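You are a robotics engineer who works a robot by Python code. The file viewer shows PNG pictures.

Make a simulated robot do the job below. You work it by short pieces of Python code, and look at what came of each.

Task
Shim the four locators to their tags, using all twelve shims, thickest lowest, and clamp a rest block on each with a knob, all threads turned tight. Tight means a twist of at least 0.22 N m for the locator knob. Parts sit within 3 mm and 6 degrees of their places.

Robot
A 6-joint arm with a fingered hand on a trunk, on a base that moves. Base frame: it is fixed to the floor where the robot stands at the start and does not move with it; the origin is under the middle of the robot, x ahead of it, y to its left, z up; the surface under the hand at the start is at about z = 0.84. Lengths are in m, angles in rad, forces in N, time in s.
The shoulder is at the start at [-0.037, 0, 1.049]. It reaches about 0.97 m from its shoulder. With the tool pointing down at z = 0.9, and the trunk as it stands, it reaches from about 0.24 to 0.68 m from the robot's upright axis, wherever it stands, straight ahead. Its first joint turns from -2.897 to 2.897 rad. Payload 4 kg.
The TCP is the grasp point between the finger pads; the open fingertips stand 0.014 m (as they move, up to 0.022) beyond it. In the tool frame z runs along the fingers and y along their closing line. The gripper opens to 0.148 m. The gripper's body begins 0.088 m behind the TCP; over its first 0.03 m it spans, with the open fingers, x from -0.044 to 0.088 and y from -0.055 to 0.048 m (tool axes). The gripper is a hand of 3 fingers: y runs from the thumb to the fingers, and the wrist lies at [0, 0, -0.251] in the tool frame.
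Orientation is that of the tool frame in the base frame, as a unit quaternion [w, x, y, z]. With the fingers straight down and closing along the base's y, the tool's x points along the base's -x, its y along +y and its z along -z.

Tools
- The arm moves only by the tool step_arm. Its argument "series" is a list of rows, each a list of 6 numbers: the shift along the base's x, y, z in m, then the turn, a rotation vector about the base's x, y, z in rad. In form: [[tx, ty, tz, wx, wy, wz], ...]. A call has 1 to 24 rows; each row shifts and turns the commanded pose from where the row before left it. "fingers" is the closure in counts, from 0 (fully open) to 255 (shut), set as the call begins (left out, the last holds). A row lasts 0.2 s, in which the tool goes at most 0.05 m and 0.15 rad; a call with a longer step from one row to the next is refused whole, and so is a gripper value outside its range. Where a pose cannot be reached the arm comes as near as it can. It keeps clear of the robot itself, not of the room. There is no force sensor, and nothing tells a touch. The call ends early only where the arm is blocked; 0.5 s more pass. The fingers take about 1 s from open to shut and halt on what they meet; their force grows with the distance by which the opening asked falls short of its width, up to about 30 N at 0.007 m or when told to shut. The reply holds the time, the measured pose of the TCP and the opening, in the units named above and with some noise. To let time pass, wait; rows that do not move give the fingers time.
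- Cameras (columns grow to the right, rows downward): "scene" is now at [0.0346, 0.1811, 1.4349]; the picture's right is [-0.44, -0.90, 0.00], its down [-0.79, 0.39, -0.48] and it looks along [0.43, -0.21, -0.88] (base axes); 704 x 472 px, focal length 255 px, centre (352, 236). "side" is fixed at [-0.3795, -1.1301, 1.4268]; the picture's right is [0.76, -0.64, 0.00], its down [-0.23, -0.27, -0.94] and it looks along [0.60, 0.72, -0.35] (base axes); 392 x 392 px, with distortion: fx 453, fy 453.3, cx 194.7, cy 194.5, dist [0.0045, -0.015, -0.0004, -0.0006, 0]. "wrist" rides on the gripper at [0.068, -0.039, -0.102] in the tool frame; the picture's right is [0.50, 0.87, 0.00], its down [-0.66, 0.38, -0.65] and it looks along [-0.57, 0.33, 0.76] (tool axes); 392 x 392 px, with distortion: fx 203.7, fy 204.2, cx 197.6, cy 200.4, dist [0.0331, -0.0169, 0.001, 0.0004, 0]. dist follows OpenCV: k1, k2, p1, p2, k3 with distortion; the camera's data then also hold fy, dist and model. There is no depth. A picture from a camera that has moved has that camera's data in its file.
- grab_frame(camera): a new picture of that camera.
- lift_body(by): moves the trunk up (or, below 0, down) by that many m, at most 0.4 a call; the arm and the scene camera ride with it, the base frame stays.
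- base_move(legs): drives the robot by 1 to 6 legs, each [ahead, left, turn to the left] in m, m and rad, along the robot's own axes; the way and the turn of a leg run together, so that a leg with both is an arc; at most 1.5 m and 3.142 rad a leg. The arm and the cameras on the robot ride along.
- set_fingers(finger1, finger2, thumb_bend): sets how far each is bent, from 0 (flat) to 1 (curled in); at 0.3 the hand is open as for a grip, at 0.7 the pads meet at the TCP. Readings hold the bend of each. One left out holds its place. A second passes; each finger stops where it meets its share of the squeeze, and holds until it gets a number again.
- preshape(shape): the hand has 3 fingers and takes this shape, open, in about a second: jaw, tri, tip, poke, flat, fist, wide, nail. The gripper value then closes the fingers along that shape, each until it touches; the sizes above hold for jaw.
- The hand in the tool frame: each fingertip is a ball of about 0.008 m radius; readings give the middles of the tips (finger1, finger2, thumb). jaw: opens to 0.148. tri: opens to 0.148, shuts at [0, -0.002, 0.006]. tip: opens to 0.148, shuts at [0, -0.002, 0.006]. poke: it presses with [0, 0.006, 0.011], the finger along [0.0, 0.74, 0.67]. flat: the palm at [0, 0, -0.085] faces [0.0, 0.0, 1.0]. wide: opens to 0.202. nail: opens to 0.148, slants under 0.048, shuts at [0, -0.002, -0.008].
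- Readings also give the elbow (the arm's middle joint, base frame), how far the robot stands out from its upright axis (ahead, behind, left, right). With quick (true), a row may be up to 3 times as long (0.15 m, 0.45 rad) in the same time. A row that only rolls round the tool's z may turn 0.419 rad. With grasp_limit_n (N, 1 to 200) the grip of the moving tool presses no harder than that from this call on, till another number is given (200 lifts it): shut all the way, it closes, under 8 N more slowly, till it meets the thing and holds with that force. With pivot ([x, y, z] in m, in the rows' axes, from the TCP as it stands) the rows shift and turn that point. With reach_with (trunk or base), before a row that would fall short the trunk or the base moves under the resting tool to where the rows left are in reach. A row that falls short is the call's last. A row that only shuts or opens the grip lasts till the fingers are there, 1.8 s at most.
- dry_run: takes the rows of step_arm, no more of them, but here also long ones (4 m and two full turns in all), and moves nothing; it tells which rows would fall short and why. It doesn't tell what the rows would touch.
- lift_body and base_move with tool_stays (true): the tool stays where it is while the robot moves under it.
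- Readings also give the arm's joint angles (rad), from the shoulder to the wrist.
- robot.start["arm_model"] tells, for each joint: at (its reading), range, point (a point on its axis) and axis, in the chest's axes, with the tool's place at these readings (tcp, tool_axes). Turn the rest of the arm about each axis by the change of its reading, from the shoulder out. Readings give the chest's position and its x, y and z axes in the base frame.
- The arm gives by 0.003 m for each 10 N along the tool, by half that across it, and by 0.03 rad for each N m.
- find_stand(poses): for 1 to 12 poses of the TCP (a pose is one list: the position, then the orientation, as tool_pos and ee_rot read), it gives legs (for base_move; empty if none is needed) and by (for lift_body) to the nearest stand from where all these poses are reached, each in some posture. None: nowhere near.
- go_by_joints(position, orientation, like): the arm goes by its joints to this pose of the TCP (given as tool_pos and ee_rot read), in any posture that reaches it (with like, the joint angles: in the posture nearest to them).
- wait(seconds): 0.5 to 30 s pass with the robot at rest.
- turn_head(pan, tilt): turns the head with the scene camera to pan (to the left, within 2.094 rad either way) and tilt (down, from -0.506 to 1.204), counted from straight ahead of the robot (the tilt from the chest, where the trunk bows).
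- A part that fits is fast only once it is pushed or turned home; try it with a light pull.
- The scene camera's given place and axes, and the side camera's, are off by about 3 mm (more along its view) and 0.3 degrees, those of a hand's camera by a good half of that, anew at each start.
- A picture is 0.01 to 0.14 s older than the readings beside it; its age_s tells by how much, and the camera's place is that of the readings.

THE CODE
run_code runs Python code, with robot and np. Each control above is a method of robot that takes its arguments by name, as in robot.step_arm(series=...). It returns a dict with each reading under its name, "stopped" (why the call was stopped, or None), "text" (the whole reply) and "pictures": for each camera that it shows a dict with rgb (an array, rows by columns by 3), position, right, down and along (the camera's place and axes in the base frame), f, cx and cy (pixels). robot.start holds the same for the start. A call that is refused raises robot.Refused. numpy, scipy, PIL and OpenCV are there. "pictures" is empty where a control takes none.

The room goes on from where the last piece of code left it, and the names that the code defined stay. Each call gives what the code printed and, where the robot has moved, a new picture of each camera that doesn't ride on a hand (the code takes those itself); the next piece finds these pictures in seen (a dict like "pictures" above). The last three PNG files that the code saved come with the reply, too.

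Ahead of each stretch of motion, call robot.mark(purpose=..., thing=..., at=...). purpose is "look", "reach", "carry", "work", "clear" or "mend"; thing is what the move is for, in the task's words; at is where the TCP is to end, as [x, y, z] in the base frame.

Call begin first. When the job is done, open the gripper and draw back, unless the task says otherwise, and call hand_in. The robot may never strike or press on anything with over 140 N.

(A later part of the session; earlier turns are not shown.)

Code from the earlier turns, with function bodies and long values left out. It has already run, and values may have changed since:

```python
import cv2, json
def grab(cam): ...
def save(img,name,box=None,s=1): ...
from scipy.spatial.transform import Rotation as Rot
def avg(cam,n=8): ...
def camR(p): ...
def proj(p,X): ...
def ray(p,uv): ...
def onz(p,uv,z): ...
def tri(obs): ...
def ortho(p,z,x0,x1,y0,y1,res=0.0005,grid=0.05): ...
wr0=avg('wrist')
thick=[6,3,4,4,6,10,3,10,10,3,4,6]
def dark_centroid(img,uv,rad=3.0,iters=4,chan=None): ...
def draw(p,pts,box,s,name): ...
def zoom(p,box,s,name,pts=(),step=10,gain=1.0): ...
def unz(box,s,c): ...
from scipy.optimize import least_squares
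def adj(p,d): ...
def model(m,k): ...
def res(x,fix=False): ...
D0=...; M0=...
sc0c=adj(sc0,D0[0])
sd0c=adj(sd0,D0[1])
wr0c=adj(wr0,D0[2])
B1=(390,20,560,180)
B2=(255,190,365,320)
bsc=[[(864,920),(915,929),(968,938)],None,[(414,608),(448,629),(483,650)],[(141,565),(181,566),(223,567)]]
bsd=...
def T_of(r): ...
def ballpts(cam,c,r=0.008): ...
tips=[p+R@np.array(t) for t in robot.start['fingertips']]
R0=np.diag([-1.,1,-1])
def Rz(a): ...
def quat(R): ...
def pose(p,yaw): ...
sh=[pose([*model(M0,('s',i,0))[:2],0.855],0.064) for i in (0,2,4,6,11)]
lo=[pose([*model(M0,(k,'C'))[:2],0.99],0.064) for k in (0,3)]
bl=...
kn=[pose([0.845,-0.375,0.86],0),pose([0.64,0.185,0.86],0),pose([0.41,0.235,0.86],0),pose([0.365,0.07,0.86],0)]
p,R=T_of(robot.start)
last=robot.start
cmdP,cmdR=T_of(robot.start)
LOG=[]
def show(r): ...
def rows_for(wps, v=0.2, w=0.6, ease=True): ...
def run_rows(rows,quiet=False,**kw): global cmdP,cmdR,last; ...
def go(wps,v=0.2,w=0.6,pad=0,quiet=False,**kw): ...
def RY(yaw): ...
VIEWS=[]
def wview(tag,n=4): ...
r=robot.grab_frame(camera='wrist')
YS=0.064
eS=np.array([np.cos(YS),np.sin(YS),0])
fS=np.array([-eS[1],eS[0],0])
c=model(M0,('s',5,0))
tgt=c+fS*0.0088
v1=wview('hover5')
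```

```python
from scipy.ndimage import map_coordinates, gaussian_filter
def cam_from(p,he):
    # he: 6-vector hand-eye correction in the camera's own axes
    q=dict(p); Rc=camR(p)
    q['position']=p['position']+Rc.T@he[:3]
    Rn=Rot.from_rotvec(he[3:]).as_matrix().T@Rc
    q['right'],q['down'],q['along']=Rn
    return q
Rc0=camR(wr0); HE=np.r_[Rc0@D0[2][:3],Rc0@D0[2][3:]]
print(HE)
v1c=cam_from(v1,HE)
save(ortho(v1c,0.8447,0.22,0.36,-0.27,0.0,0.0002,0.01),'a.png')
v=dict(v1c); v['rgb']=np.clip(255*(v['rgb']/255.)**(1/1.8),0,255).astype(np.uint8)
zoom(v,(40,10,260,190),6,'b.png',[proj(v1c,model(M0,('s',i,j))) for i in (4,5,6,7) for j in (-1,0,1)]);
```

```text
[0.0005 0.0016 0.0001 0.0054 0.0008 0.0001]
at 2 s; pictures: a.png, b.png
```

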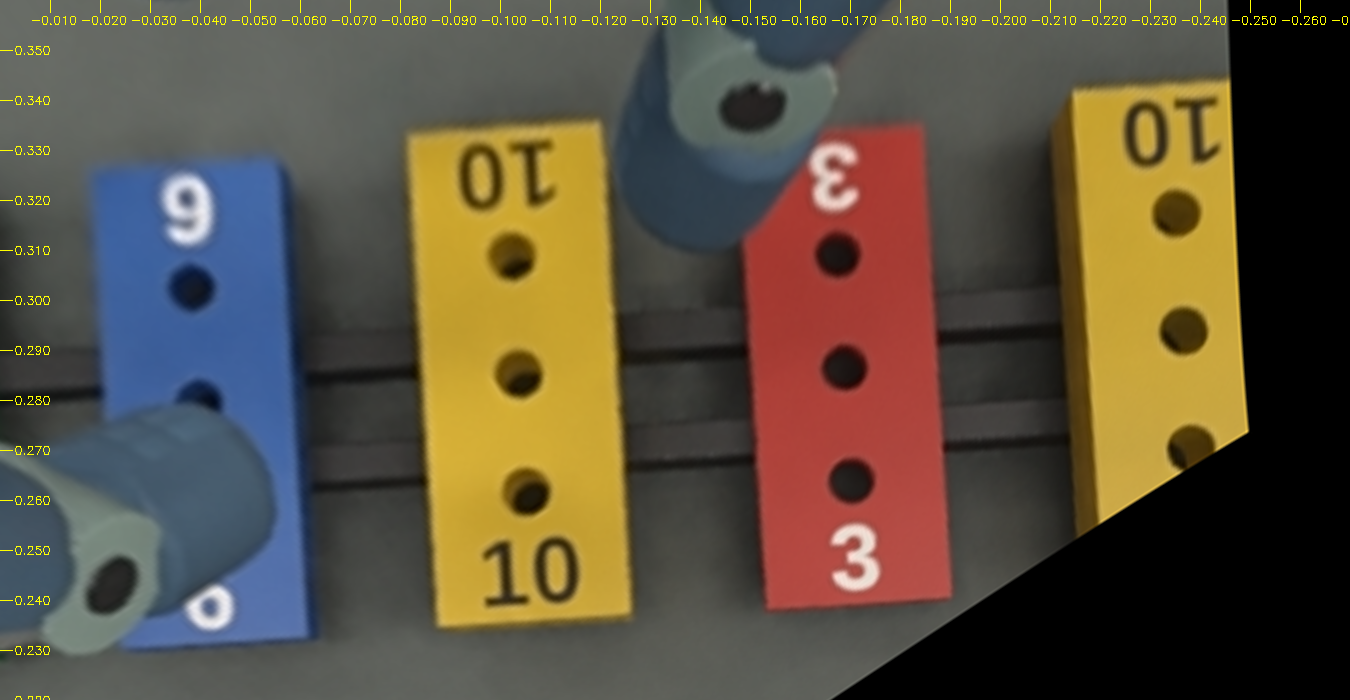

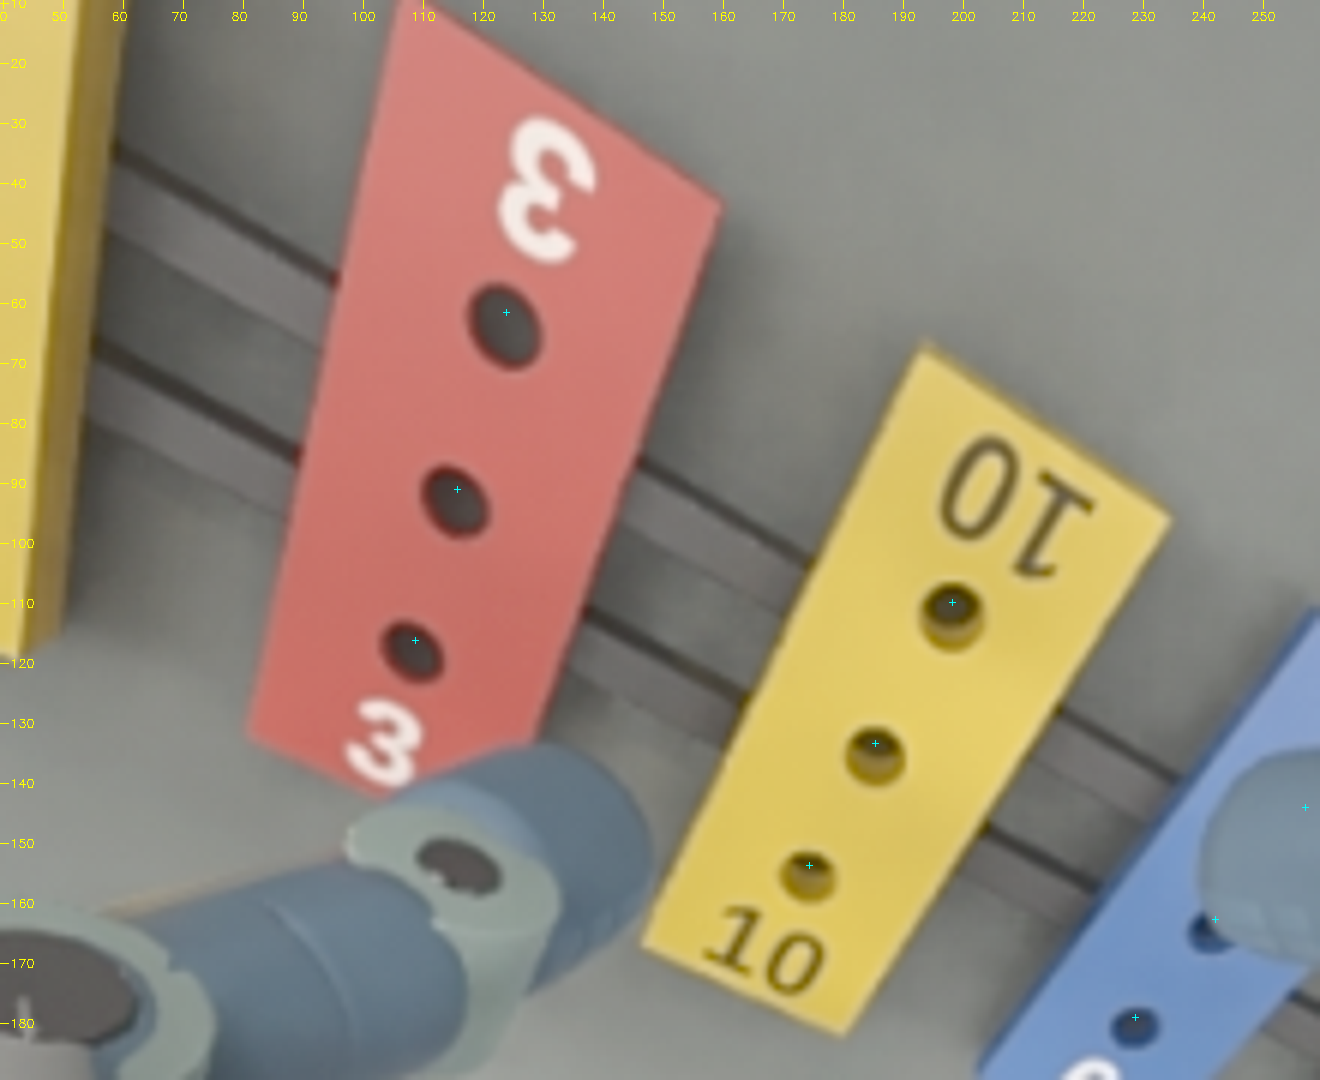

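```python
def prep(p):
    if 'fimg' not in p: p['fimg']=np.stack([gaussian_filter(p['rgb'][...,c].astype(float),0.5) for c in range(3)],-1)
    return p['fimg']
def samp(img,uv):
    return np.stack([map_coordinates(img[...,c],[uv[...,1].ravel(),uv[...,0].ravel()],order=3,mode='nearest').reshape(uv.shape[:-1]) for c in range(3)],-1)
def find_edges(p,X,N,Tn,rng,okin=None,thr=5,first=True,okout=None):
    # X points, N outward dirs, Tn tangents (3D). returns found uv, normals, valid
    img=prep(p); uv=proj(p,X); t=proj(p,X+Tn*1e-4)-uv; t/=np.linalg.norm(t,axis=1,keepdims=True)
    n=np.c_[t[:,1],-t[:,0]]; o=proj(p,X+N*1e-4)-uv; n*=np.sign((n*o).sum(1))[:,None]
    ts=np.arange(-rng-1,rng+1.01,0.25)
    pr=samp(img,uv[:,None]+n[:,None]*ts[None,:,None])
    g=np.linalg.norm(np.gradient(pr,0.25,axis=1),axis=2)
    H,W=img.shape[:2]
    front=((X-p['position'])@p['along'])>0.02
    cc=(X-p['position'])@camR(p).T; front&=np.hypot(cc[:,0],cc[:,1])<1.5*np.abs(cc[:,2])
    out=uv.copy(); ok=np.zeros(len(X),bool)
    for i in range(len(X)):
        if not(front[i] and 4<uv[i,0]<W-5 and 4<uv[i,1]<H-5): continue
        gi=g[i]; m=np.where((gi[1:-1]>=gi[:-2])&(gi[1:-1]>gi[2:]))[0]+1
        m=m[(np.abs(ts[m])<=rng)]
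        if not len(m): continue
        m=m[gi[m]>max(thr,0.35*gi[m].max())]
        if not len(m): continue
        j=m[0] if first else m[np.argmax(gi[m])]
        d=0.5*(gi[j-1]-gi[j+1])/(gi[j-1]-2*gi[j]+gi[j+1]); s=ts[j]+0.25*d
        if okin is not None and not okin(pr[i,max(j-7,0)]): continue
        if okout is not None and not okout(pr[i,min(j+7,len(ts)-1)]): continue
        out[i]=uv[i]+n[i]*s; ok[i]=True
        if 'mask' in p and p['mask'][int(out[i,1]),int(out[i,0])]: ok[i]=False
    return out,n,ok
COL={10:lambda c:c[0]>130 and c[1]>100 and c[2]<0.6*c[1], 3:lambda c:c[0]>100 and c[0]>1.6*c[1], 4:lambda c:c[1]>70 and c[1]>1.35*c[0] and c[1]>1.2*c[2],
     6:lambda c:c[2]>115 and c[2]>1.35*c[1] and c[2]>1.6*c[0], 'B':lambda c:min(c)>95 and max(c)-min(c)<22}
def plate_pts(L,W,d,hp=0.022,nh=24,step=0.003):
    X=[];N=[];Tn=[];K=[]
    for s in (1,-1):
        for a in np.arange(-L/2+0.003,L/2-0.002,step): X.append([a,s*W/2,0]);N.append([0,s,0]);Tn.append([1,0,0]);K.append(0)
        for a in np.arange(-W/2+0.003,W/2-0.002,step): X.append([s*L/2,a,0]);N.append([s,0,0]);Tn.append([0,1,0]);K.append(1)
    for j in (-1,0,1):
        for a in np.linspace(0,2*np.pi,nh,endpoint=False):
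            c,s=np.cos(a),np.sin(a); X.append([j*hp+d/2*c,d/2*s,0]);N.append([-c,-s,0]);Tn.append([-s,c,0]);K.append(2)
    return np.array(X),np.array(N,float),np.array(Tn,float),np.array(K)
def poseR(x): return Rz(x[3])@Rot.from_rotvec([x[4],x[5],0]).as_matrix()
def fit_plate(p,x0,key,L=0.092,W=0.036,d=0.0088,sig=(1,1,1,1,1e-4,1e-4),rngs=(4,2.5,1.5,1.5),verbose=True,freeb=True):
    X,N,Tn,K=plate_pts(L,W,d); x0=np.r_[x0,0,0,0]; x=x0.copy(); sg=np.r_[sig,[0.0003 if freeb else 1e-6]*3]
    def pts(x): return (X+N*x[6:][K][:,None])@poseR(x).T+x[:3]
    for rng in rngs:
        R=poseR(x); uv,n,ok=find_edges(p,pts(x),N@R.T,Tn@R.T,rng,COL[key])
        f=lambda y: np.r_[((proj(p,pts(y)[ok])-uv[ok])*n[ok]).sum(1)/0.25,(y-x0)/sg]
        S=least_squares(f,x,loss='soft_l1' if rng>2 else 'cauchy',x_scale=0.001); x=S.x
    r=S.fun[:ok.sum()]*0.25
    if verbose: print('fit',key,x[:3],'yaw %.4f'%x[3],'tilt',x[4:6],'bias',x[6:]*1000,'n',ok.sum(),'mad %.2f'%np.median(np.abs(r)))
    return x[:6],uv[ok]
allp=[]
for i in (4,5,6,7):
    x,pp=fit_plate(v1c,np.r_[model(M0,('s',i,0)),YS,0,0],thick[i],rngs=(5,3,2,1.5)); allp+=list(pp); print('   model',model(M0,('s',i,0)))
zoom(v1,(0,0,300,220),4.5,'a.png',allp);
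```

```text
fit 6 [ 0.2766 -0.0441  0.8528] yaw 0.0611 tilt [0. 0.] bias [ 0.0537 -0.0634  0.1248] n 103 mad 0.04
   model [ 0.2756 -0.0444  0.8507]
fit 10 [ 0.2805 -0.106   0.857 ] yaw 0.0616 tilt [-0.  0.] bias [0.2034 0.0626 0.0305] n 152 mad 0.07
   model [ 0.2796 -0.1065  0.8547]
fit 3 [ 0.2844 -0.1679  0.8502] yaw 0.0618 tilt [-0. -0.] bias [ 0.0375 -0.1146  0.0459] n 142 mad 0.07
   model [ 0.2836 -0.1686  0.8477]
fit 10 [ 0.2885 -0.2299  0.8571] yaw 0.0636 tilt [-0.  0.] bias [ 0.0586  0.054  -0.0362] n 94 mad 0.07
   model [ 0.2876 -0.2308  0.8547]
at 2 s; pictures: a.png
```

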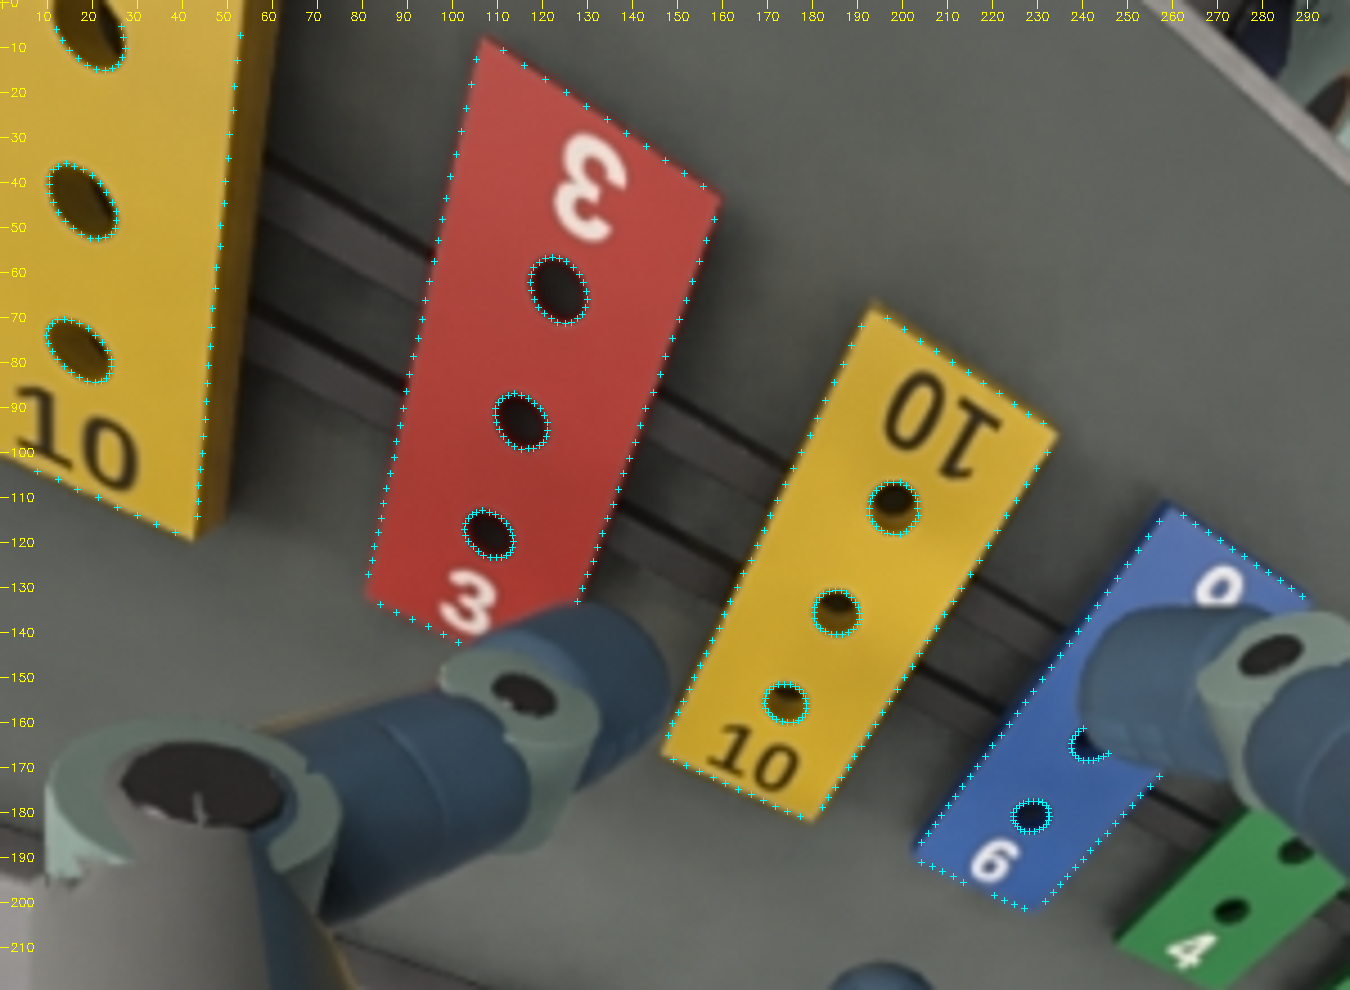

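```python
# nominal camera in tool
a30=np.radians(-30)
Rct=camR(wr0)@R0          # rows: right, down, along in tool axes (start pose taken as exact)
print(Rct)
tct=np.array([0.068,-0.039,-0.102])
def tool_from_cam(p):
    R=camR(p).T@RCT
    return p['position']-R@tct,R
# symmetric nominal axes
ph=np.arctan2(np.hypot(Rct[2,0],Rct[2,1]),Rct[2,2]); print(np.degrees(ph),np.degrees(np.arctan2(Rct[2,1],Rct[2,0])))
rt=np.array([0.5,np.sqrt(3)/2,0]); al=np.array([-np.sqrt(3)/2*np.sin(ph),0.5*np.sin(ph),np.cos(ph)]); RCT=np.array([rt,np.cross(al,rt),al])
for v in (wr0,v1):
    P,R=tool_from_cam(v); print(P,Rot.from_matrix(R@R0.T).as_rotvec())
def intool(p,he):
    q={k:p[k] for k in ('rgb','f','fy','cx','cy','dist')}
    q['position']=tct.copy(); q['right'],q['down'],q['along']=RCT
    return cam_from(q,he)
def tipfit(v,tips,he,r=0.0087):
    q=intool(v,he); out=[]
    for c in tips:
        d=c-q['position']; d/=np.linalg.norm(d); z=np.array([0,0,1.]); a=z-d*(d@z); a/=np.linalg.norm(a); b=np.cross(d,a)
        th=np.linspace(-1.4,1.4,25); N=np.outer(np.cos(th),a)+np.outer(np.sin(th),b); Tn=np.cross(N,d)
        uv,n,ok=find_edges(q,c+r*N,N,Tn,5,None,thr=3,first=False); out.append(uv[ok])
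    return out
def symtips(r): return np.array([[r*np.sqrt(3)/2,r/2,0.006],[-r*np.sqrt(3)/2,r/2,0.006],[0,-r,0.006]])
o1=tipfit(v1,symtips(0.0405),HE); o0=tipfit(wr0,symtips(0.082),HE)
zoom(v1,(90,110,300,260),6,'a.png',np.concatenate(o1)); zoom(wr0,(0,70,392,280),3.5,'b.png',np.concatenate(o0),step=20);
```

```text
[[ 0.4999  0.8661 -0.0003]
 [-0.6544  0.3775 -0.6552]
 [-0.5674  0.3278  0.7554]]
40.937537678970926 149.98344825875554
[ 0.2973 -0.1747  1.1673] [ 0.0003  0.0002 -0.0001]
[ 0.2794 -0.0951  0.9235] [-0.002   0.0028  0.061 ]
at 2 s; pictures: a.png, b.png
```

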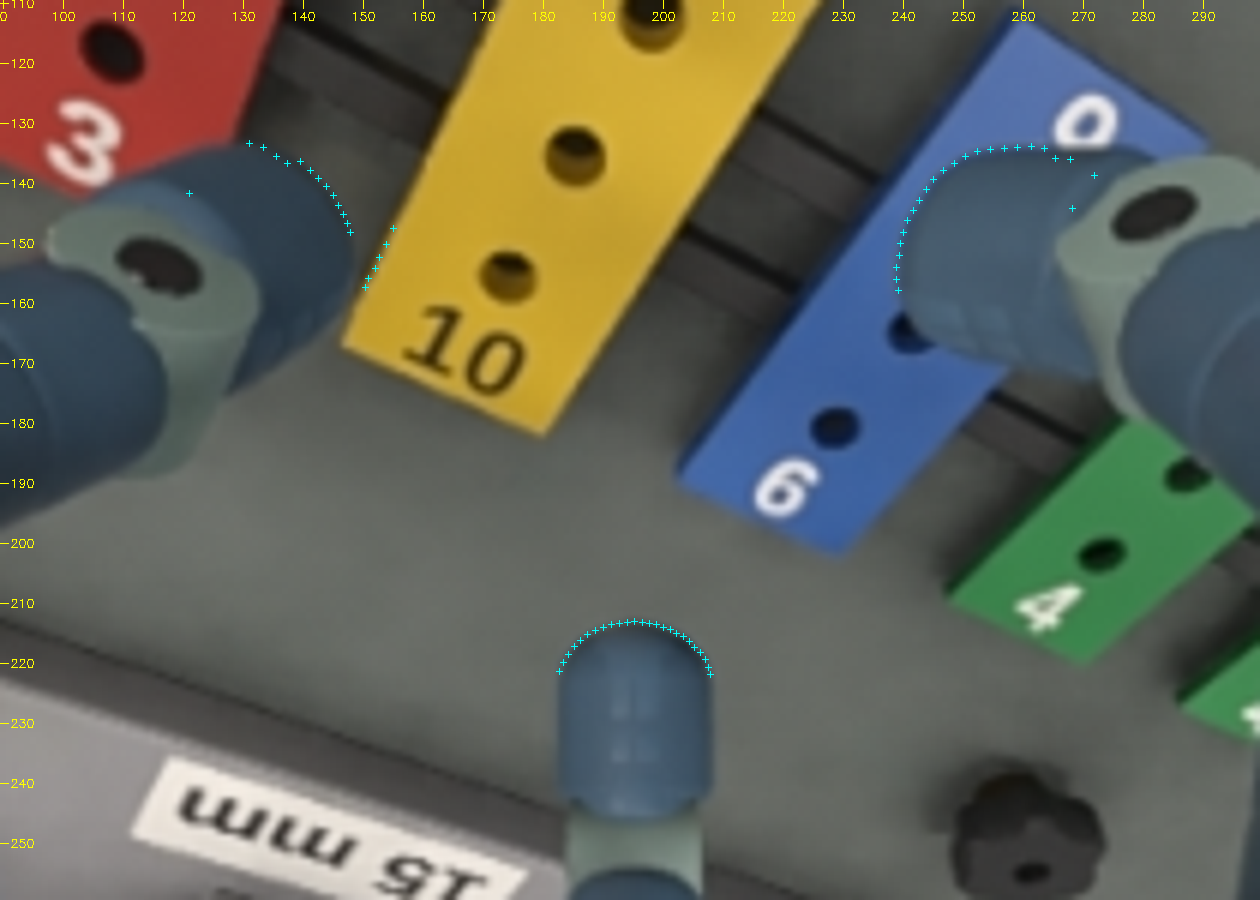

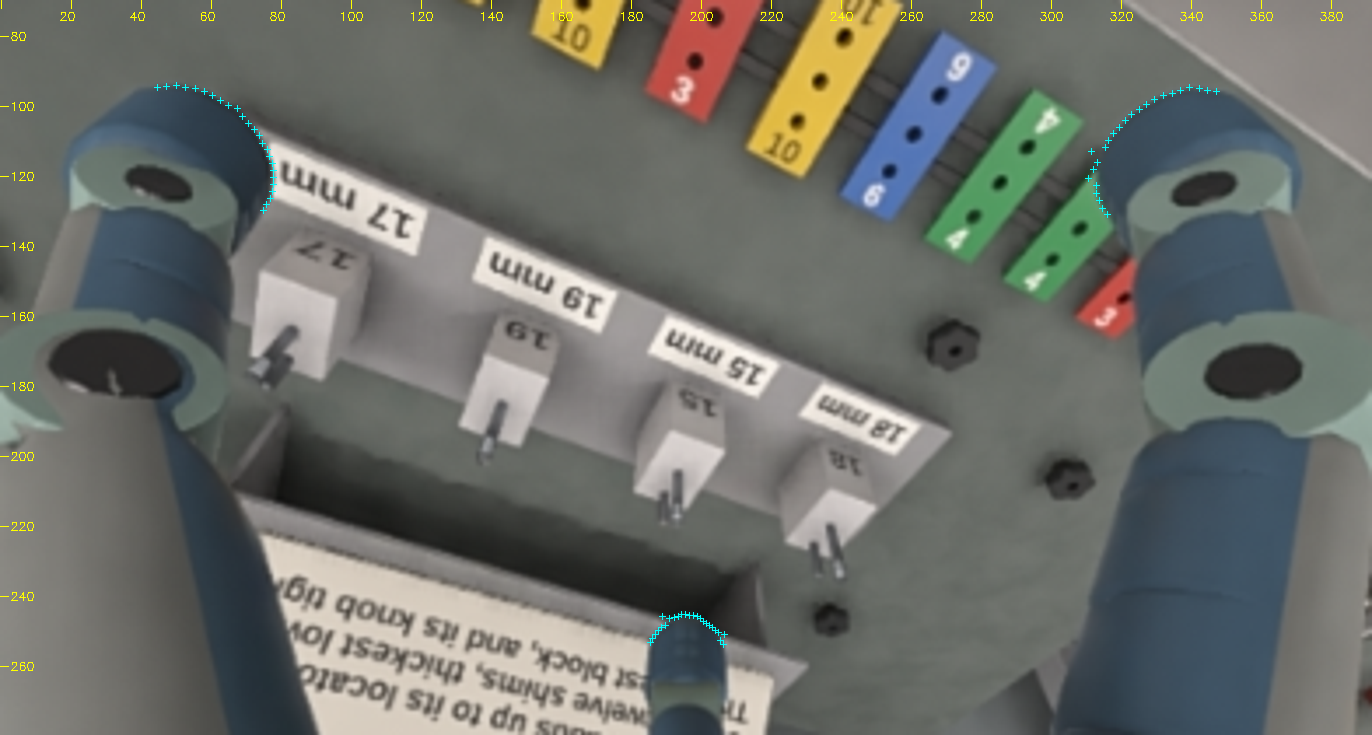

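```python
Xp,Np,Tp,Kp=plate_pts(0.092,0.036,0.0088)
RACK=np.array([0.2823,-0.137,0.847,0.062])
def shim_pose(rk,i):
    e=np.array([np.cos(rk[3]),np.sin(rk[3]),0]); f=np.array([-e[1],e[0],0])
    return rk[:3]+f*(5.5-i)*0.062+[0,0,thick[i]*0.001], Rz(rk[3])
def vcam(v,he,dn):
    return adj(cam_from(v,he),dn)
def rack_obs(cam,rk,ids,rng):
    o=[]
    for i in ids:
        c,R=shim_pose(rk,i); uv,n,ok=find_edges(cam,Xp@R.T+c,Np@R.T,Tp@R.T,rng,COL[thick[i]])
        if ok.sum()>25: o.append((i,ok,uv[ok],n[ok]))
    return o
good=[o0[0],o0[1],o0[2]],[o1[0],o1[1],o1[2]]
tipobs=[(wr0,0.082,o0),(v1,0.0405,o1)]
def tipres(he,rb,dr):
    out=[]
    for k,(v,r,o) in enumerate(tipobs):
        q=intool(v,he)
        for j in range(3):
            c=symtips(r+dr[k*3+j])[j]; d=ray(q,o[j]); w=c-q['position']
            out.append((np.linalg.norm(np.cross(d,w),axis=1)-rb)/0.0005)
    return np.concatenate(out)
vs=[wr0,v1]
x=np.r_[HE,RACK,np.zeros(12),0.009,np.zeros(6)]
for rng in (2.5,1.5,1.2):
    O=[rack_obs(vcam(v,x[:6],x[10+6*k:16+6*k]),x[6:10],range(12),rng) for k,v in enumerate(vs)]
    def f(x):
        r=[]
        for k,v in enumerate(vs):
            cam=vcam(v,x[:6],x[10+6*k:16+6*k])
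            for i,ok,uv,n in O[k]:
                c,R=shim_pose(x[6:10],i); r.append(((proj(cam,Xp[ok]@R.T+c)-uv)*n).sum(1)/0.3)
        r.append(tipres(x[:6],x[22],x[23:29]))
        return np.concatenate(r+[x[:6]/([.002]*3+[.005]*3),x[10:22]/(([.0005]*3+[.001]*3)*2),x[23:29]/0.0004])
    S=least_squares(f,x,loss='soft_l1',x_scale=0.001); x=S.x
    print(S.cost,len(S.fun),'HE',x[:6],'rack',x[6:10],'\n dn',x[10:22],'rb',x[22],x[23:])
HE1=x[:6].copy(); RACK=x[6:10].copy()
print([[ (i,ok.sum()) for i,ok,_,_ in o] for o in O])
```

```text
667.4580489231095 1945 HE [ 0.0011 -0.0001  0.0024  0.0025  0.0027 -0.0013] rack [ 0.2825 -0.1362  0.8443  0.0659] 
 dn [ 0.0002  0.0004  0.0001 -0.0004 -0.0003  0.     -0.0002 -0.0004 -0.0001  0.0005  0.0006 -0.0001] rb 0.010093566387584326 [-0.0001 -0.0001 -0.0004  0.0007  0.0003  0.0002]
432.51596503618947 1970 HE [ 0.001  -0.      0.0024  0.0028  0.0028 -0.0012] rack [ 0.2824 -0.1362  0.8444  0.066 ] 
 dn [ 0.0002  0.0004  0.0001 -0.0004 -0.0002 -0.0001 -0.0002 -0.0004 -0.0001  0.0004  0.0006  0.    ] rb 0.010090973909427293 [-0.0001 -0.0001 -0.0004  0.0007  0.0003  0.0002]
396.8253952594747 1968 HE [ 0.001  -0.      0.0024  0.0028  0.0028 -0.0012] rack [ 0.2824 -0.1362  0.8444  0.0661] 
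 dn [ 0.0003  0.0004  0.0001 -0.0004 -0.0002 -0.0001 -0.0003 -0.0004 -0.0001  0.0004  0.0005  0.    ] rb 0.010090896094031854 [-0.0001 -0.0001 -0.0004  0.0007  0.0003  0.0002]
[[(1, np.int64(45)), (2, np.int64(102)), (3, np.int64(148)), (4, np.int64(146)), (5, np.int64(152)), (6, np.int64(147)), (7, np.int64(152)), (8, np.int64(136)), (9, np.int64(91)), (10, np.int64(35))], [(0, np.int64(37)), (1, np.int64(38)), (3, np.int64(80)), (4, np.int64(103)), (5, np.int64(152)), (6, np.int64(142)), (7, np.int64(94))]]
at 2 s; pictures: none, as the robot has not moved
```

```python
HE=HE1.copy()
def sync(v):
    global cmdP,cmdR
    P,R=tool_from_cam(v); v['P'],v['R']=P,R
    print('cam-derived',P,Rot.from_matrix(R@R0.T).as_rotvec(),' minus cmd',(P-cmdP)*1000,Rot.from_matrix(R@cmdR.T).as_rotvec(),' read-derived',(v['reads'][0][0]-P)*1000)
    cmdP,cmdR=P.copy(),R.copy()
sync(v1)
x,_=fit_plate(cam_from(v1,HE),np.r_[shim_pose(RACK,5)[0],YS,0,0],10)
YS=x[3]; eS=np.array([np.cos(YS),np.sin(YS),0]); fS=np.array([-eS[1],eS[0],0])
g=x[:3]+fS*0.0088; g[2]=0.858
go([(g+[0,0,0.018],RY(YS),0.12),(g,RY(YS),0.05)],pad=1)
v2=wview('at5'); sync(v2)
x,pp=fit_plate(cam_from(v2,HE),x,10)
def rel(v,x): 
    return v['R'].T@(x[:3]-v['P']), Rot.from_matrix(v['R'].T@poseR(x)@R0).as_rotvec()
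print('in tool',rel(v2,x))
zoom(v2,(0,0,392,392),3,'a.png',pp,step=20);
```

```text
cam-derived [ 0.2794 -0.0951  0.9235] [-0.002   0.0028  0.061 ]  minus cmd [ 0.3566  2.591  -1.4713] [-0.0021  0.0028 -0.003 ]  read-derived [-0.6125 -2.0591 -1.6287]
fit 10 [ 0.2807 -0.105   0.8545] yaw 0.0642 tilt [-0.  0.] bias [0.1947 0.0552 0.0309] n 152 mad 0.07
t 3.1 p [ 0.2792 -0.0997  0.8603] rv [ 0.004 -0.004  0.068] w 0.0664 stop None | err [-0.913  -3.4924  2.3   ] 
   tips [[0.0367, 0.0204, 0.0057], [-0.0356, 0.0198, 0.0064], [0.0001, -0.0413, 0.0059]] q [0.321, 0.099, 0.0, 2.389, 0.131, 0.483, -2.072]
cam-derived [ 0.2791 -0.0976  0.8598] [ 0.0024 -0.001   0.069 ]  minus cmd [-0.9675 -1.3489  1.768 ] [ 0.0024 -0.001   0.0049]  read-derived [ 0.0544 -2.1435  0.532 ]
fit 10 [ 0.2801 -0.1048  0.8537] yaw 0.0657 tilt [-0.  0.] bias [ 0.057   0.0659 -0.0242] n 152 mad 0.06
in tool (array([-0.0005, -0.0073,  0.006 ]), array([0.0023, 0.0011, 0.0034]))
at 3 s; pictures: scene, side, a.png
```

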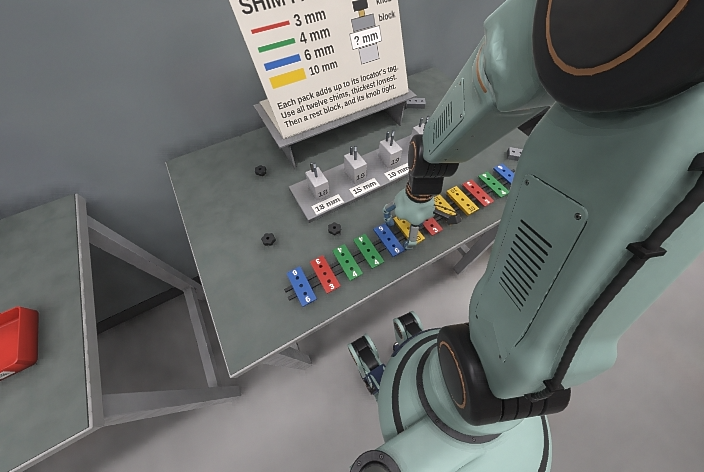

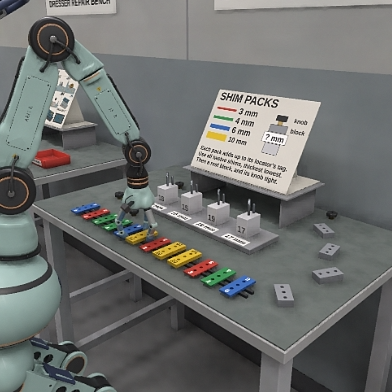

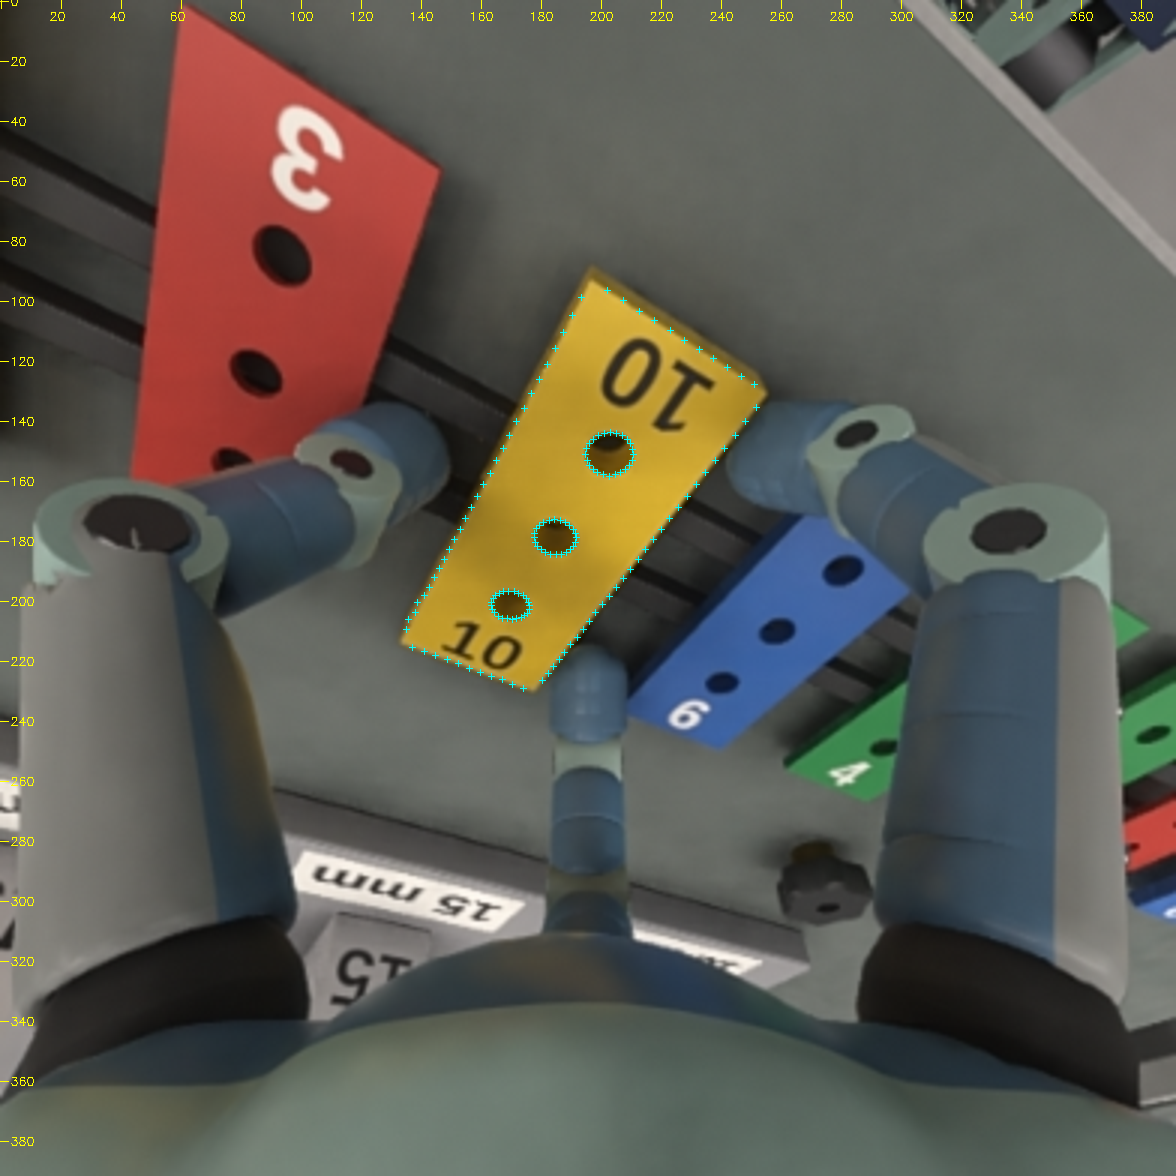

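```python
g=x[:3]+fS*0.0088; g[2]=x[2]+0.006-0.0042
go([(g,RY(x[3]),0.03)],pad=1)
v3=wview('at5b'); sync(v3)
x,pp=fit_plate(cam_from(v3,HE),x,10); print('in tool',rel(v3,x))
run_rows([[0.]*6]*2,fingers=176,grasp_limit_n=15)
v4=wview('grip5'); sync(v4)
x,pp=fit_plate(cam_from(v4,HE),x,10,sig=(1,1,1,1,1,1),rngs=(6,4,2,1.5)); print('in tool',rel(v4,x))
zoom(v4,(60,60,330,300),4,'a.png',pp,step=20);
```

```text
t 3.6 p [ 0.2799 -0.0953  0.8557] rv [ 0.004 -0.004  0.066] w 0.0668 stop None | err [0.3356 0.7233 0.1575] 
   tips [[0.0367, 0.0204, 0.0057], [-0.0356, 0.0198, 0.0064], [0.0001, -0.0413, 0.0059]] q [0.312, 0.108, 0.0, 2.393, 0.127, 0.468, -2.058]
cam-derived [ 0.2792 -0.0964  0.8558] [-0.0002 -0.001   0.0676]  minus cmd [-0.3568 -0.3838  0.2149] [-0.0001 -0.001   0.002 ]  read-derived [ 0.6924  1.1071 -0.0574]
fit 10 [ 0.2803 -0.1061  0.8536] yaw 0.0657 tilt [-0.  0.] bias [ 0.0416 -0.0089 -0.0254] n 152 mad 0.05
in tool (array([-0.0004, -0.0097,  0.0022]), array([-0.0002,  0.001 ,  0.0019]))
t 4.9 p [ 0.2794 -0.0953  0.8557] rv [ 0.004 -0.004  0.066] w 0.0479 stop None | err [ 0.1924  1.1071 -0.0574] 
   tips [[0.0194, 0.0137, 0.0025], [-0.0194, 0.0149, 0.0029], [0.0006, -0.0328, 0.005]] q [0.312, 0.108, 0.0, 2.395, 0.127, 0.468, -2.058]
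cam-derived [ 0.2787 -0.0964  0.8553] [-0.0004 -0.0031  0.0642]  minus cmd [-0.5293  0.0566 -0.4653] [-0.0002 -0.0022 -0.0035]  read-derived [0.7217 1.0505 0.4079]
fit 10 [ 0.28   -0.105   0.8535] yaw 0.0636 tilt [0.0111 0.0027] bias [ 0.1566 -0.009  -0.0333] n 149 mad 0.09
in tool (array([-0.0007, -0.0087,  0.0018]), array([-0.0116,  0.0058,  0.0006]))
at 5 s; pictures: scene, side, a.png
```

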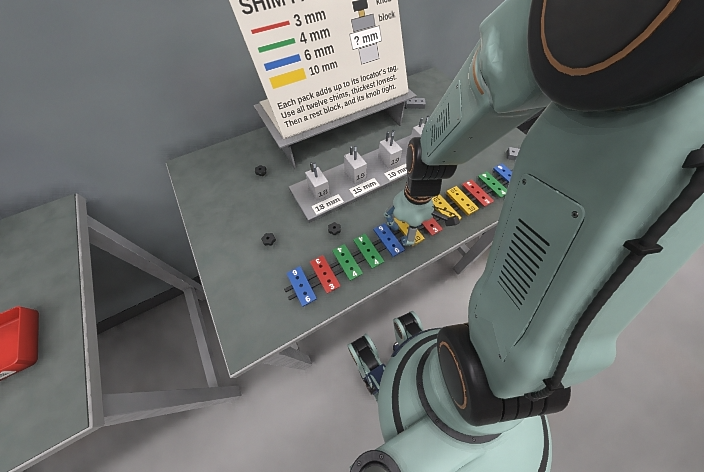

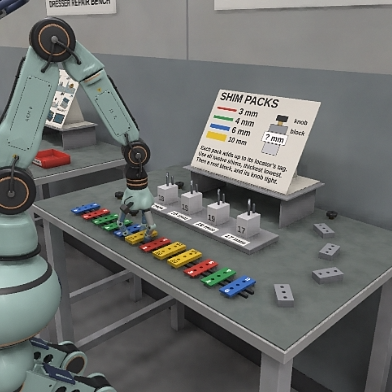

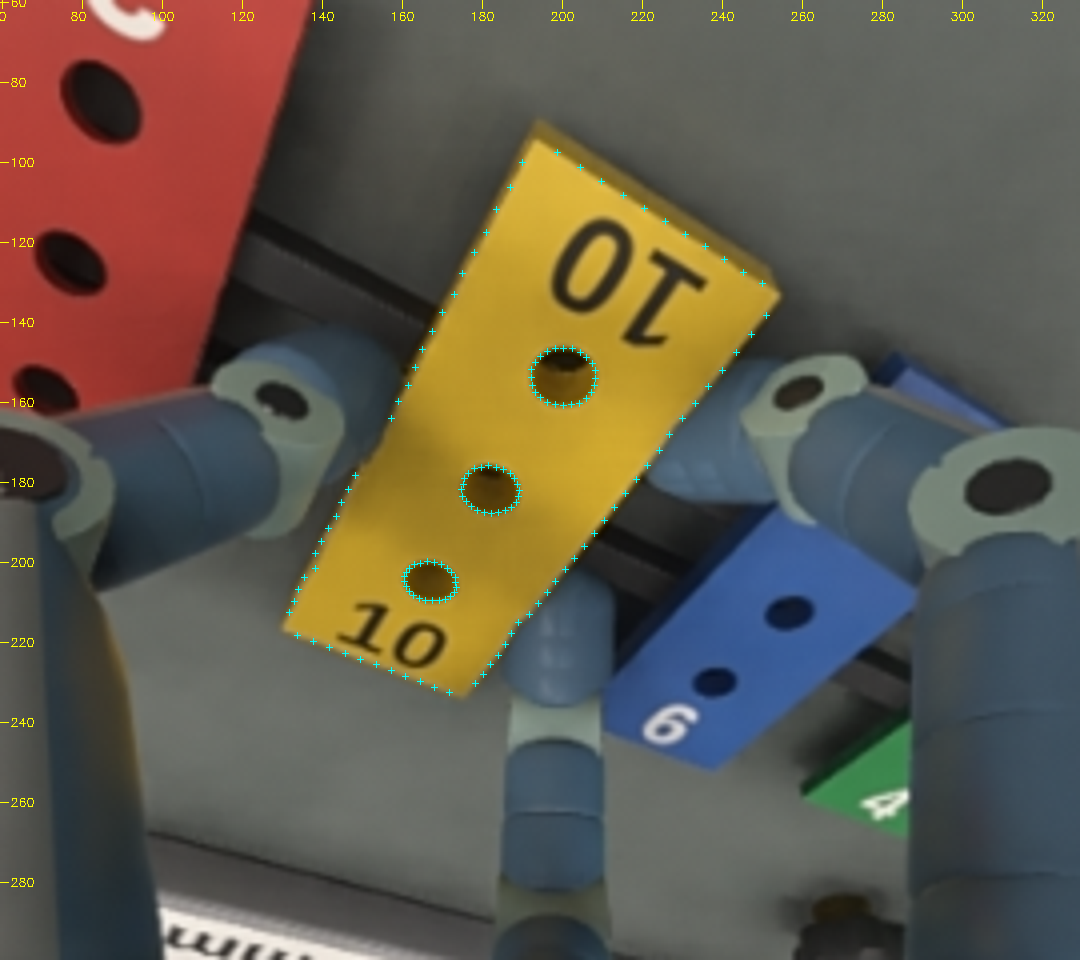

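```python
print(last['text'])
FIX=np.array([0.5105,-0.1225,0.9305,0.066])   # centre x,y, pack top z, yaw
packs=[18,15,19,17]
def loc_top(fx,k):
    f=np.array([-np.sin(fx[3]),np.cos(fx[3]),0]); return fx[:3]+f*(1.5-k)*0.12-[0,0,packs[k]*0.001]
inh=rel(v4,x); xin=np.r_[inh[0]]
C=loc_top(FIX,0); H=C+fS*0.0088; H[2]=0.990
robot.mark(purpose='carry',thing='10 mm shim',at=[float(H[0]),float(H[1]),0.927])
p0=cmdP.copy()
go([(p0+[0,0,0.025],cmdR,0.06),(p0+[0.015,0.02,0.085],RY(FIX[3]),0.2),(H-eS*0.095,RY(FIX[3]),0.2)],pad=1)
v5=wview('pre0'); sync(v5)
def fit_held(v,tprev,key,rngs=(7,4,2,1.5),**kw):
    # tprev: (pos in tool, rotvec); fit in a pseudo world where the tool is at the origin pointing down
    q={k:v[k] for k in ('rgb','f','fy','cx','cy','dist')}
    q['position']=R0@tct; q['right'],q['down'],q['along']=RCT@R0.T
    q=cam_from(q,HE)
    return fit_plate(q,tprev,key,sig=(1,1,1,1,1,1),rngs=rngs,**kw)
h4,_=fit_held(v4,np.r_[R0@xin,0,0,0],10)
h5,pp=fit_held(v5,h4,10)
zoom(v5,(0,0,392,392),3,'a.png',pp,step=20);
```

```text
time_s: 4.9
tool_pos: [0.2794, -0.0953, 0.8557]
ee_rot: [0.002, -0.033, 0.999, 0.002]
gripper_width: 0.0479
shape: jaw
bend: [0.62, 0.63, 0.56]
fingertips: [[0.0194, 0.0137, 0.0025], [-0.0194, 0.0149, 0.0029], [0.0006, -0.0328, 0.005]]
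joint angles: [0.312, 0.108, 0.0, 2.395, 0.127, 0.468, -2.058]
elbow: [0.1033, -0.0233, 1.3986]
joints allow a turn about the tool's z of: [5.061, -0.873]
trunk travel left (down, up): [-0.2, 0.117]
robot x, y, heading: [-0.002, 0.0009, -0.003]
stands out: [0.338, 0.309, 0.351, 0.26]
chest position: [-0.0668, -0.0001, 1.0542]
chest axes: [[0.9839, 0.0, -0.1786], [0.0, 1.0, 0.0], [0.1786, 0.0, 0.9839]]
head pan, tilt: [-0.459, 1.07]
t 7.4 p [0.4031 0.0623 0.9912] rv [0.002 0.    0.066] w 0.0492 stop None | err [-0.1598  2.5025  1.2   ] 
   tips [[0.0232, 0.0153, 0.0037], [-0.0227, 0.0155, 0.0055], [-0.0004, -0.0337, 0.0064]] q [-0.155, 0.089, 0.0, 1.885, -0.031, 0.991, -1.466]
cam-derived [0.4041 0.0637 0.9902] [-0.0001  0.0033  0.0649]  minus cmd [0.8265 3.9101 0.1736] [-0.0002  0.0033 -0.0011]  read-derived [-0.9863 -1.4076  1.0264]
fit 10 [ 0.0007 -0.0087 -0.0018] yaw -0.0006 tilt [0.0116 0.0058] bias [ 0.1565 -0.009  -0.0333] n 149 mad 0.09
fit 10 [ 0.0008 -0.0083 -0.0028] yaw -0.0032 tilt [-0.0171  0.012 ] bias [-0.0736 -0.0759  0.0005] n 144 mad 0.08
at 7 s; pictures: scene, side, a.png
```

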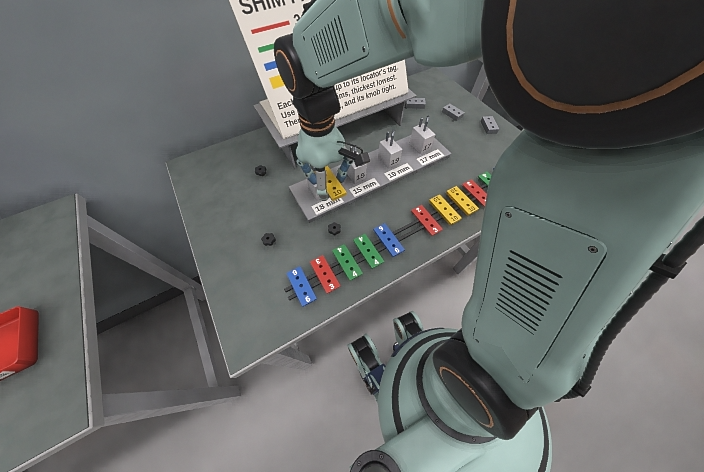

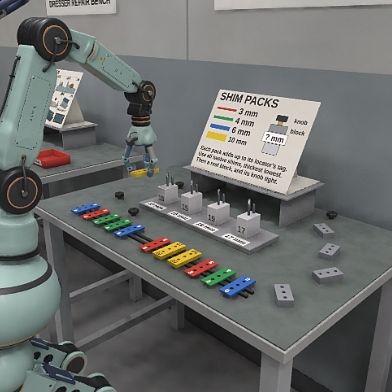

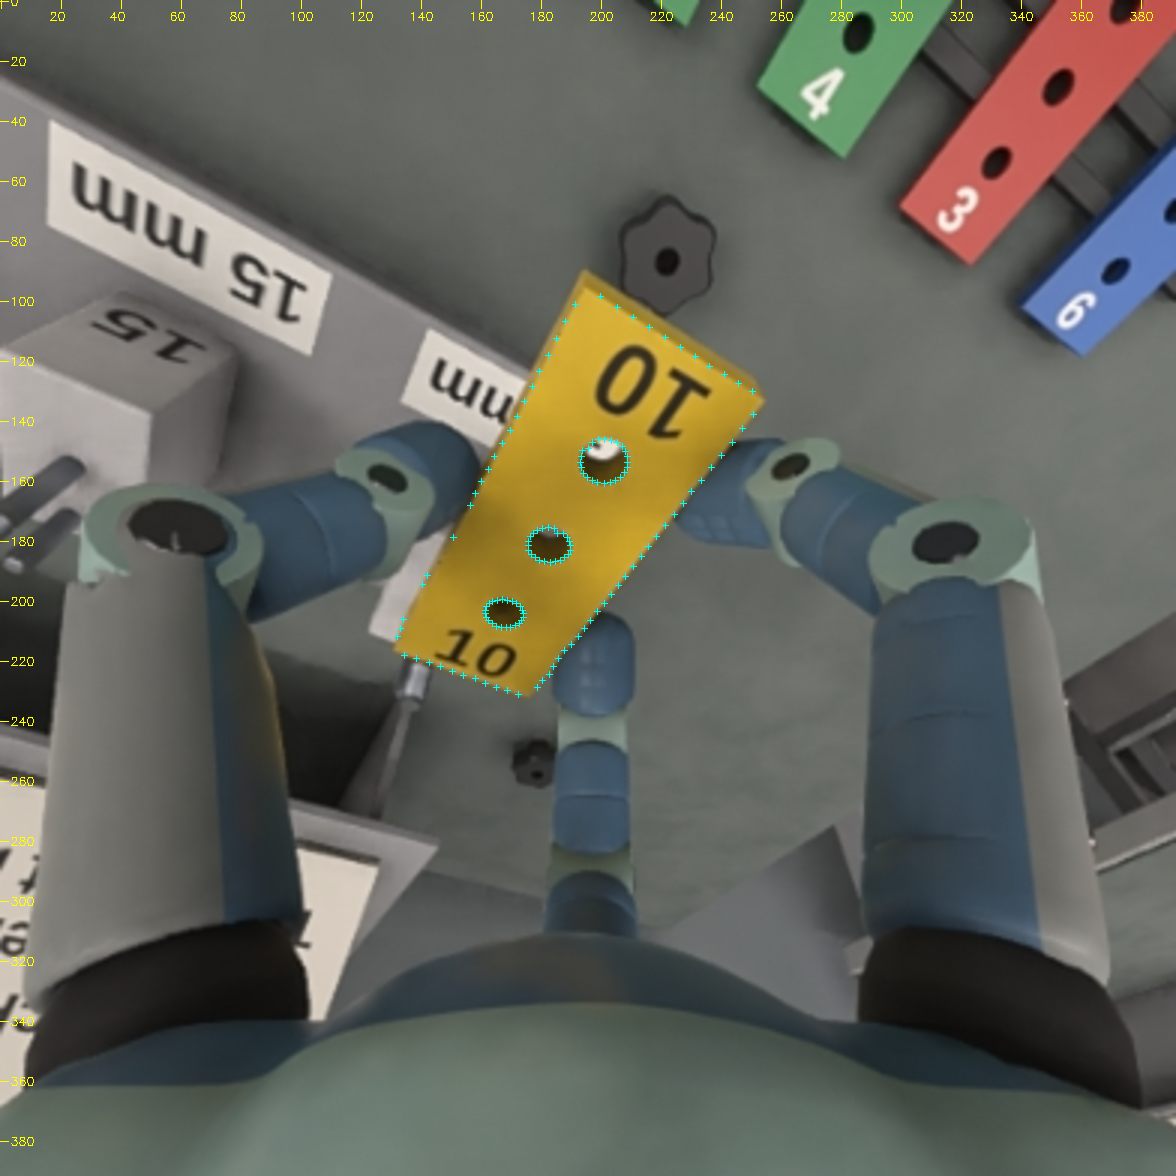

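```python
def rect(L,W,step):
    X=[];N=[];Tn=[]
    for s in (1,-1):
        for a in np.linspace(-0.44,0.44,max(3,int(L/step))): X.append([a,s*0.5,0]);N.append([0,s,0]);Tn.append([1,0,0])
        for a in np.linspace(-0.44,0.44,max(3,int(W/step))): X.append([s*0.5,a,0]);N.append([s,0,0]);Tn.append([0,1,0])
    return np.array(X),np.array(N,float),np.array(Tn,float)
Xt,Nt,Tt=rect(0.034,0.086,0.003); Xl,Nl,Tl=rect(0.06,0.04,0.003)
# shape params: tag ex, tag depth, tag length, tag z (rel. pack top), loc length, loc width, stud radius, pin radius
SH=np.array([-0.053,0.034,0.086,-0.077,0.06,0.04,0.003,0.003])
isTag=lambda c:min(c)>160 and 4<c[0]-c[2]<35
isGray=lambda c:70<min(c) and max(c)<175 and max(c)-min(c)<16
isTop=lambda c:min(c)>135 and max(c)-min(c)<14
def fix_geom(fx,sh,kind,k,cam):
    R=Rz(fx[3]); c=fx[:3]+R@np.array([0,(1.5-k)*0.12,0])
    if kind=='tag': return c+(Xt*[sh[1],sh[2],0]+[sh[0],0,sh[3]])@R.T,Nt@R.T,Tt@R.T
    if kind=='top': return c+(Xl*[sh[4],sh[5],0]+[0,0,-packs[k]*0.001])@R.T,Nl@R.T,Tl@R.T
    if kind=='stud':
        d=c-cam['position']; a=np.array([-d[1],d[0],0]); a/=np.linalg.norm(a)
        zs=np.arange(-packs[k]*0.001+0.003,0.024,0.002); Z=np.outer(zs,[0,0,1.])
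        X=np.r_[c+Z+a*sh[6],c+Z-a*sh[6]]; N=np.r_[[a]*len(zs),[-a]*len(zs)]
        return X,N,np.tile([0,0,1.],(len(X),1))
def hand_mask(v,held=None):
    q=intool(v,HE); m=np.zeros((392,392),np.uint8); tips=v.get('tips',np.array(robot.start['fingertips']))
    for t in tips:
        r=np.hypot(t[0],t[1]); u=np.array([t[0],t[1],0])/r
        ch=[t,t+[0,0,-0.016]+u*0.002,u*(0.036+0.47*r)+[0,0,-0.036],u*0.036+[0,0,-0.088]]
        for a,b in zip(ch[:-1],ch[1:]):
            for s in np.linspace(0,1,10):
                c=a+(b-a)*s; pts=np.array(ballpts(q,c,0.0125)); cv2.fillConvexPoly(m,np.clip(pts,-2000,2000).astype(np.int32),1)
    m[308:]=1
    if held is not None:
        x,L,th=held; cs=np.array([[a*L/2*1.04,b*0.0195,z] for a in (1,-1) for b in (1,-1) for z in (0,-th)])@poseR(x).T+x[:3]
        cv2.fillConvexPoly(m,cv2.convexHull(proj(q,cs@R0).astype(np.int32)),1)
    v['mask']=m.astype(bool)
def fix_obs(cam,fx,sh,rng,tops=range(4),studs=range(4)):
    o=[]
    for k in range(4):
        for kind in ['tag']+(['top'] if k in tops else [])+(['stud'] if k in studs else []):
            X,N,Tn=fix_geom(fx,sh,kind,k,cam)
            uv,n,ok=find_edges(cam,X,N,Tn,min(rng,2) if kind=='stud' else rng,{'tag':isTag,'top':isTop,'stud':None}[kind],thr=4,first=False,okout=isGray if kind=='tag' else None)
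            if ok.sum()>5: o.append((kind,k,ok,uv[ok],n[ok]))
    return o
def fix_res(cam,fx,sh,o,wt={'tag':0.3,'top':0.4,'stud':0.5}):
    return [((proj(cam,fix_geom(fx,sh,kind,k,cam)[0][ok])-uv)*n).sum(1)/wt[kind] for kind,k,ok,uv,n in o]
wr0['tips']=np.array(robot.start['fingertips'])
for v in (wr0,v1,v2,v3): hand_mask(v)
hand_mask(v5,(h5,0.092,0.01))
vs=[wr0,v1,v2,v3,v5]; ids=[range(12)]*4+[[0,1,2,3]]
x=np.r_[HE,RACK,FIX,SH,np.zeros(6*len(vs))]; NP=22
for it,rng in enumerate((4,3,2,1.5,1.5)):
    cs=[vcam(v,x[:6],x[NP+6*k:NP+6+6*k]) for k,v in enumerate(vs)]
    O=[rack_obs(c,x[6:10],ids[k],rng) for k,c in enumerate(cs)]
    F=[fix_obs(c,x[10:14],x[14:22],rng,studs=range(4) if it>1 else []) for c in cs]
    def f(x):
        r=[]
        for k,v in enumerate(vs):
            cam=vcam(v,x[:6],x[NP+6*k:NP+6+6*k])
            for i,ok,uv,n in O[k]:
                c,R=shim_pose(x[6:10],i); r.append(((proj(cam,Xp[ok]@R.T+c)-uv)*n).sum(1)/0.3)
            r+=fix_res(cam,x[10:14],x[14:22],F[k])
        return np.concatenate(r+[(x[:6]-HE1)/([.0001]*3+[.002]*3),x[NP:]/(([.0006]*3+[.001]*3)*len(vs)),(x[14:22]-SH)/0.003])
    S=least_squares(f,x,loss='soft_l1' if it<2 else 'cauchy',x_scale=0.001,max_nfev=15); x=S.x
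print(S.cost,len(S.fun),'HE',x[:6],'rack',x[6:10],'fix',x[10:14],'sh',x[14:22]*1000,'\n dn',x[NP:].reshape(-1,6)*1000)
XB=x.copy()
for k,nm in ((0,'a.png'),(1,'b.png'),(4,'c.png')):
    v=dict(vs[k]); v['rgb']=np.where(v['mask'][...,None],v['rgb']//2+40,v['rgb']).astype(np.uint8)
    zoom(v,(0,0,330,330),3.5,nm,np.concatenate([o[3] for o in F[k]]),step=20)
```

```text
490.8007426555179 3712 HE [ 0.001  -0.      0.0024  0.0021  0.0028 -0.0005] rack [ 0.2824 -0.136   0.8441  0.0664] fix [ 0.512  -0.121   0.93    0.0664] sh [-54.9723  32.4031  85.218  -75.6752  60.0203  39.5171   3.5478   3.    ] 
 dn [[ 0.577   0.7594 -0.268  -1.591   0.7855  0.6086]
 [-0.2436 -0.2781 -0.4225 -0.223   0.6763  0.8985]
 [ 0.2021 -0.2879  0.0409  0.5245 -0.4667 -0.4328]
 [-0.0853  0.9168  0.2777  0.8208 -1.0349 -0.225 ]
 [-0.2121 -0.1071  1.2294 -0.0333 -0.1018 -1.2705]]
at 7 s; pictures: a.png, b.png, c.png
```

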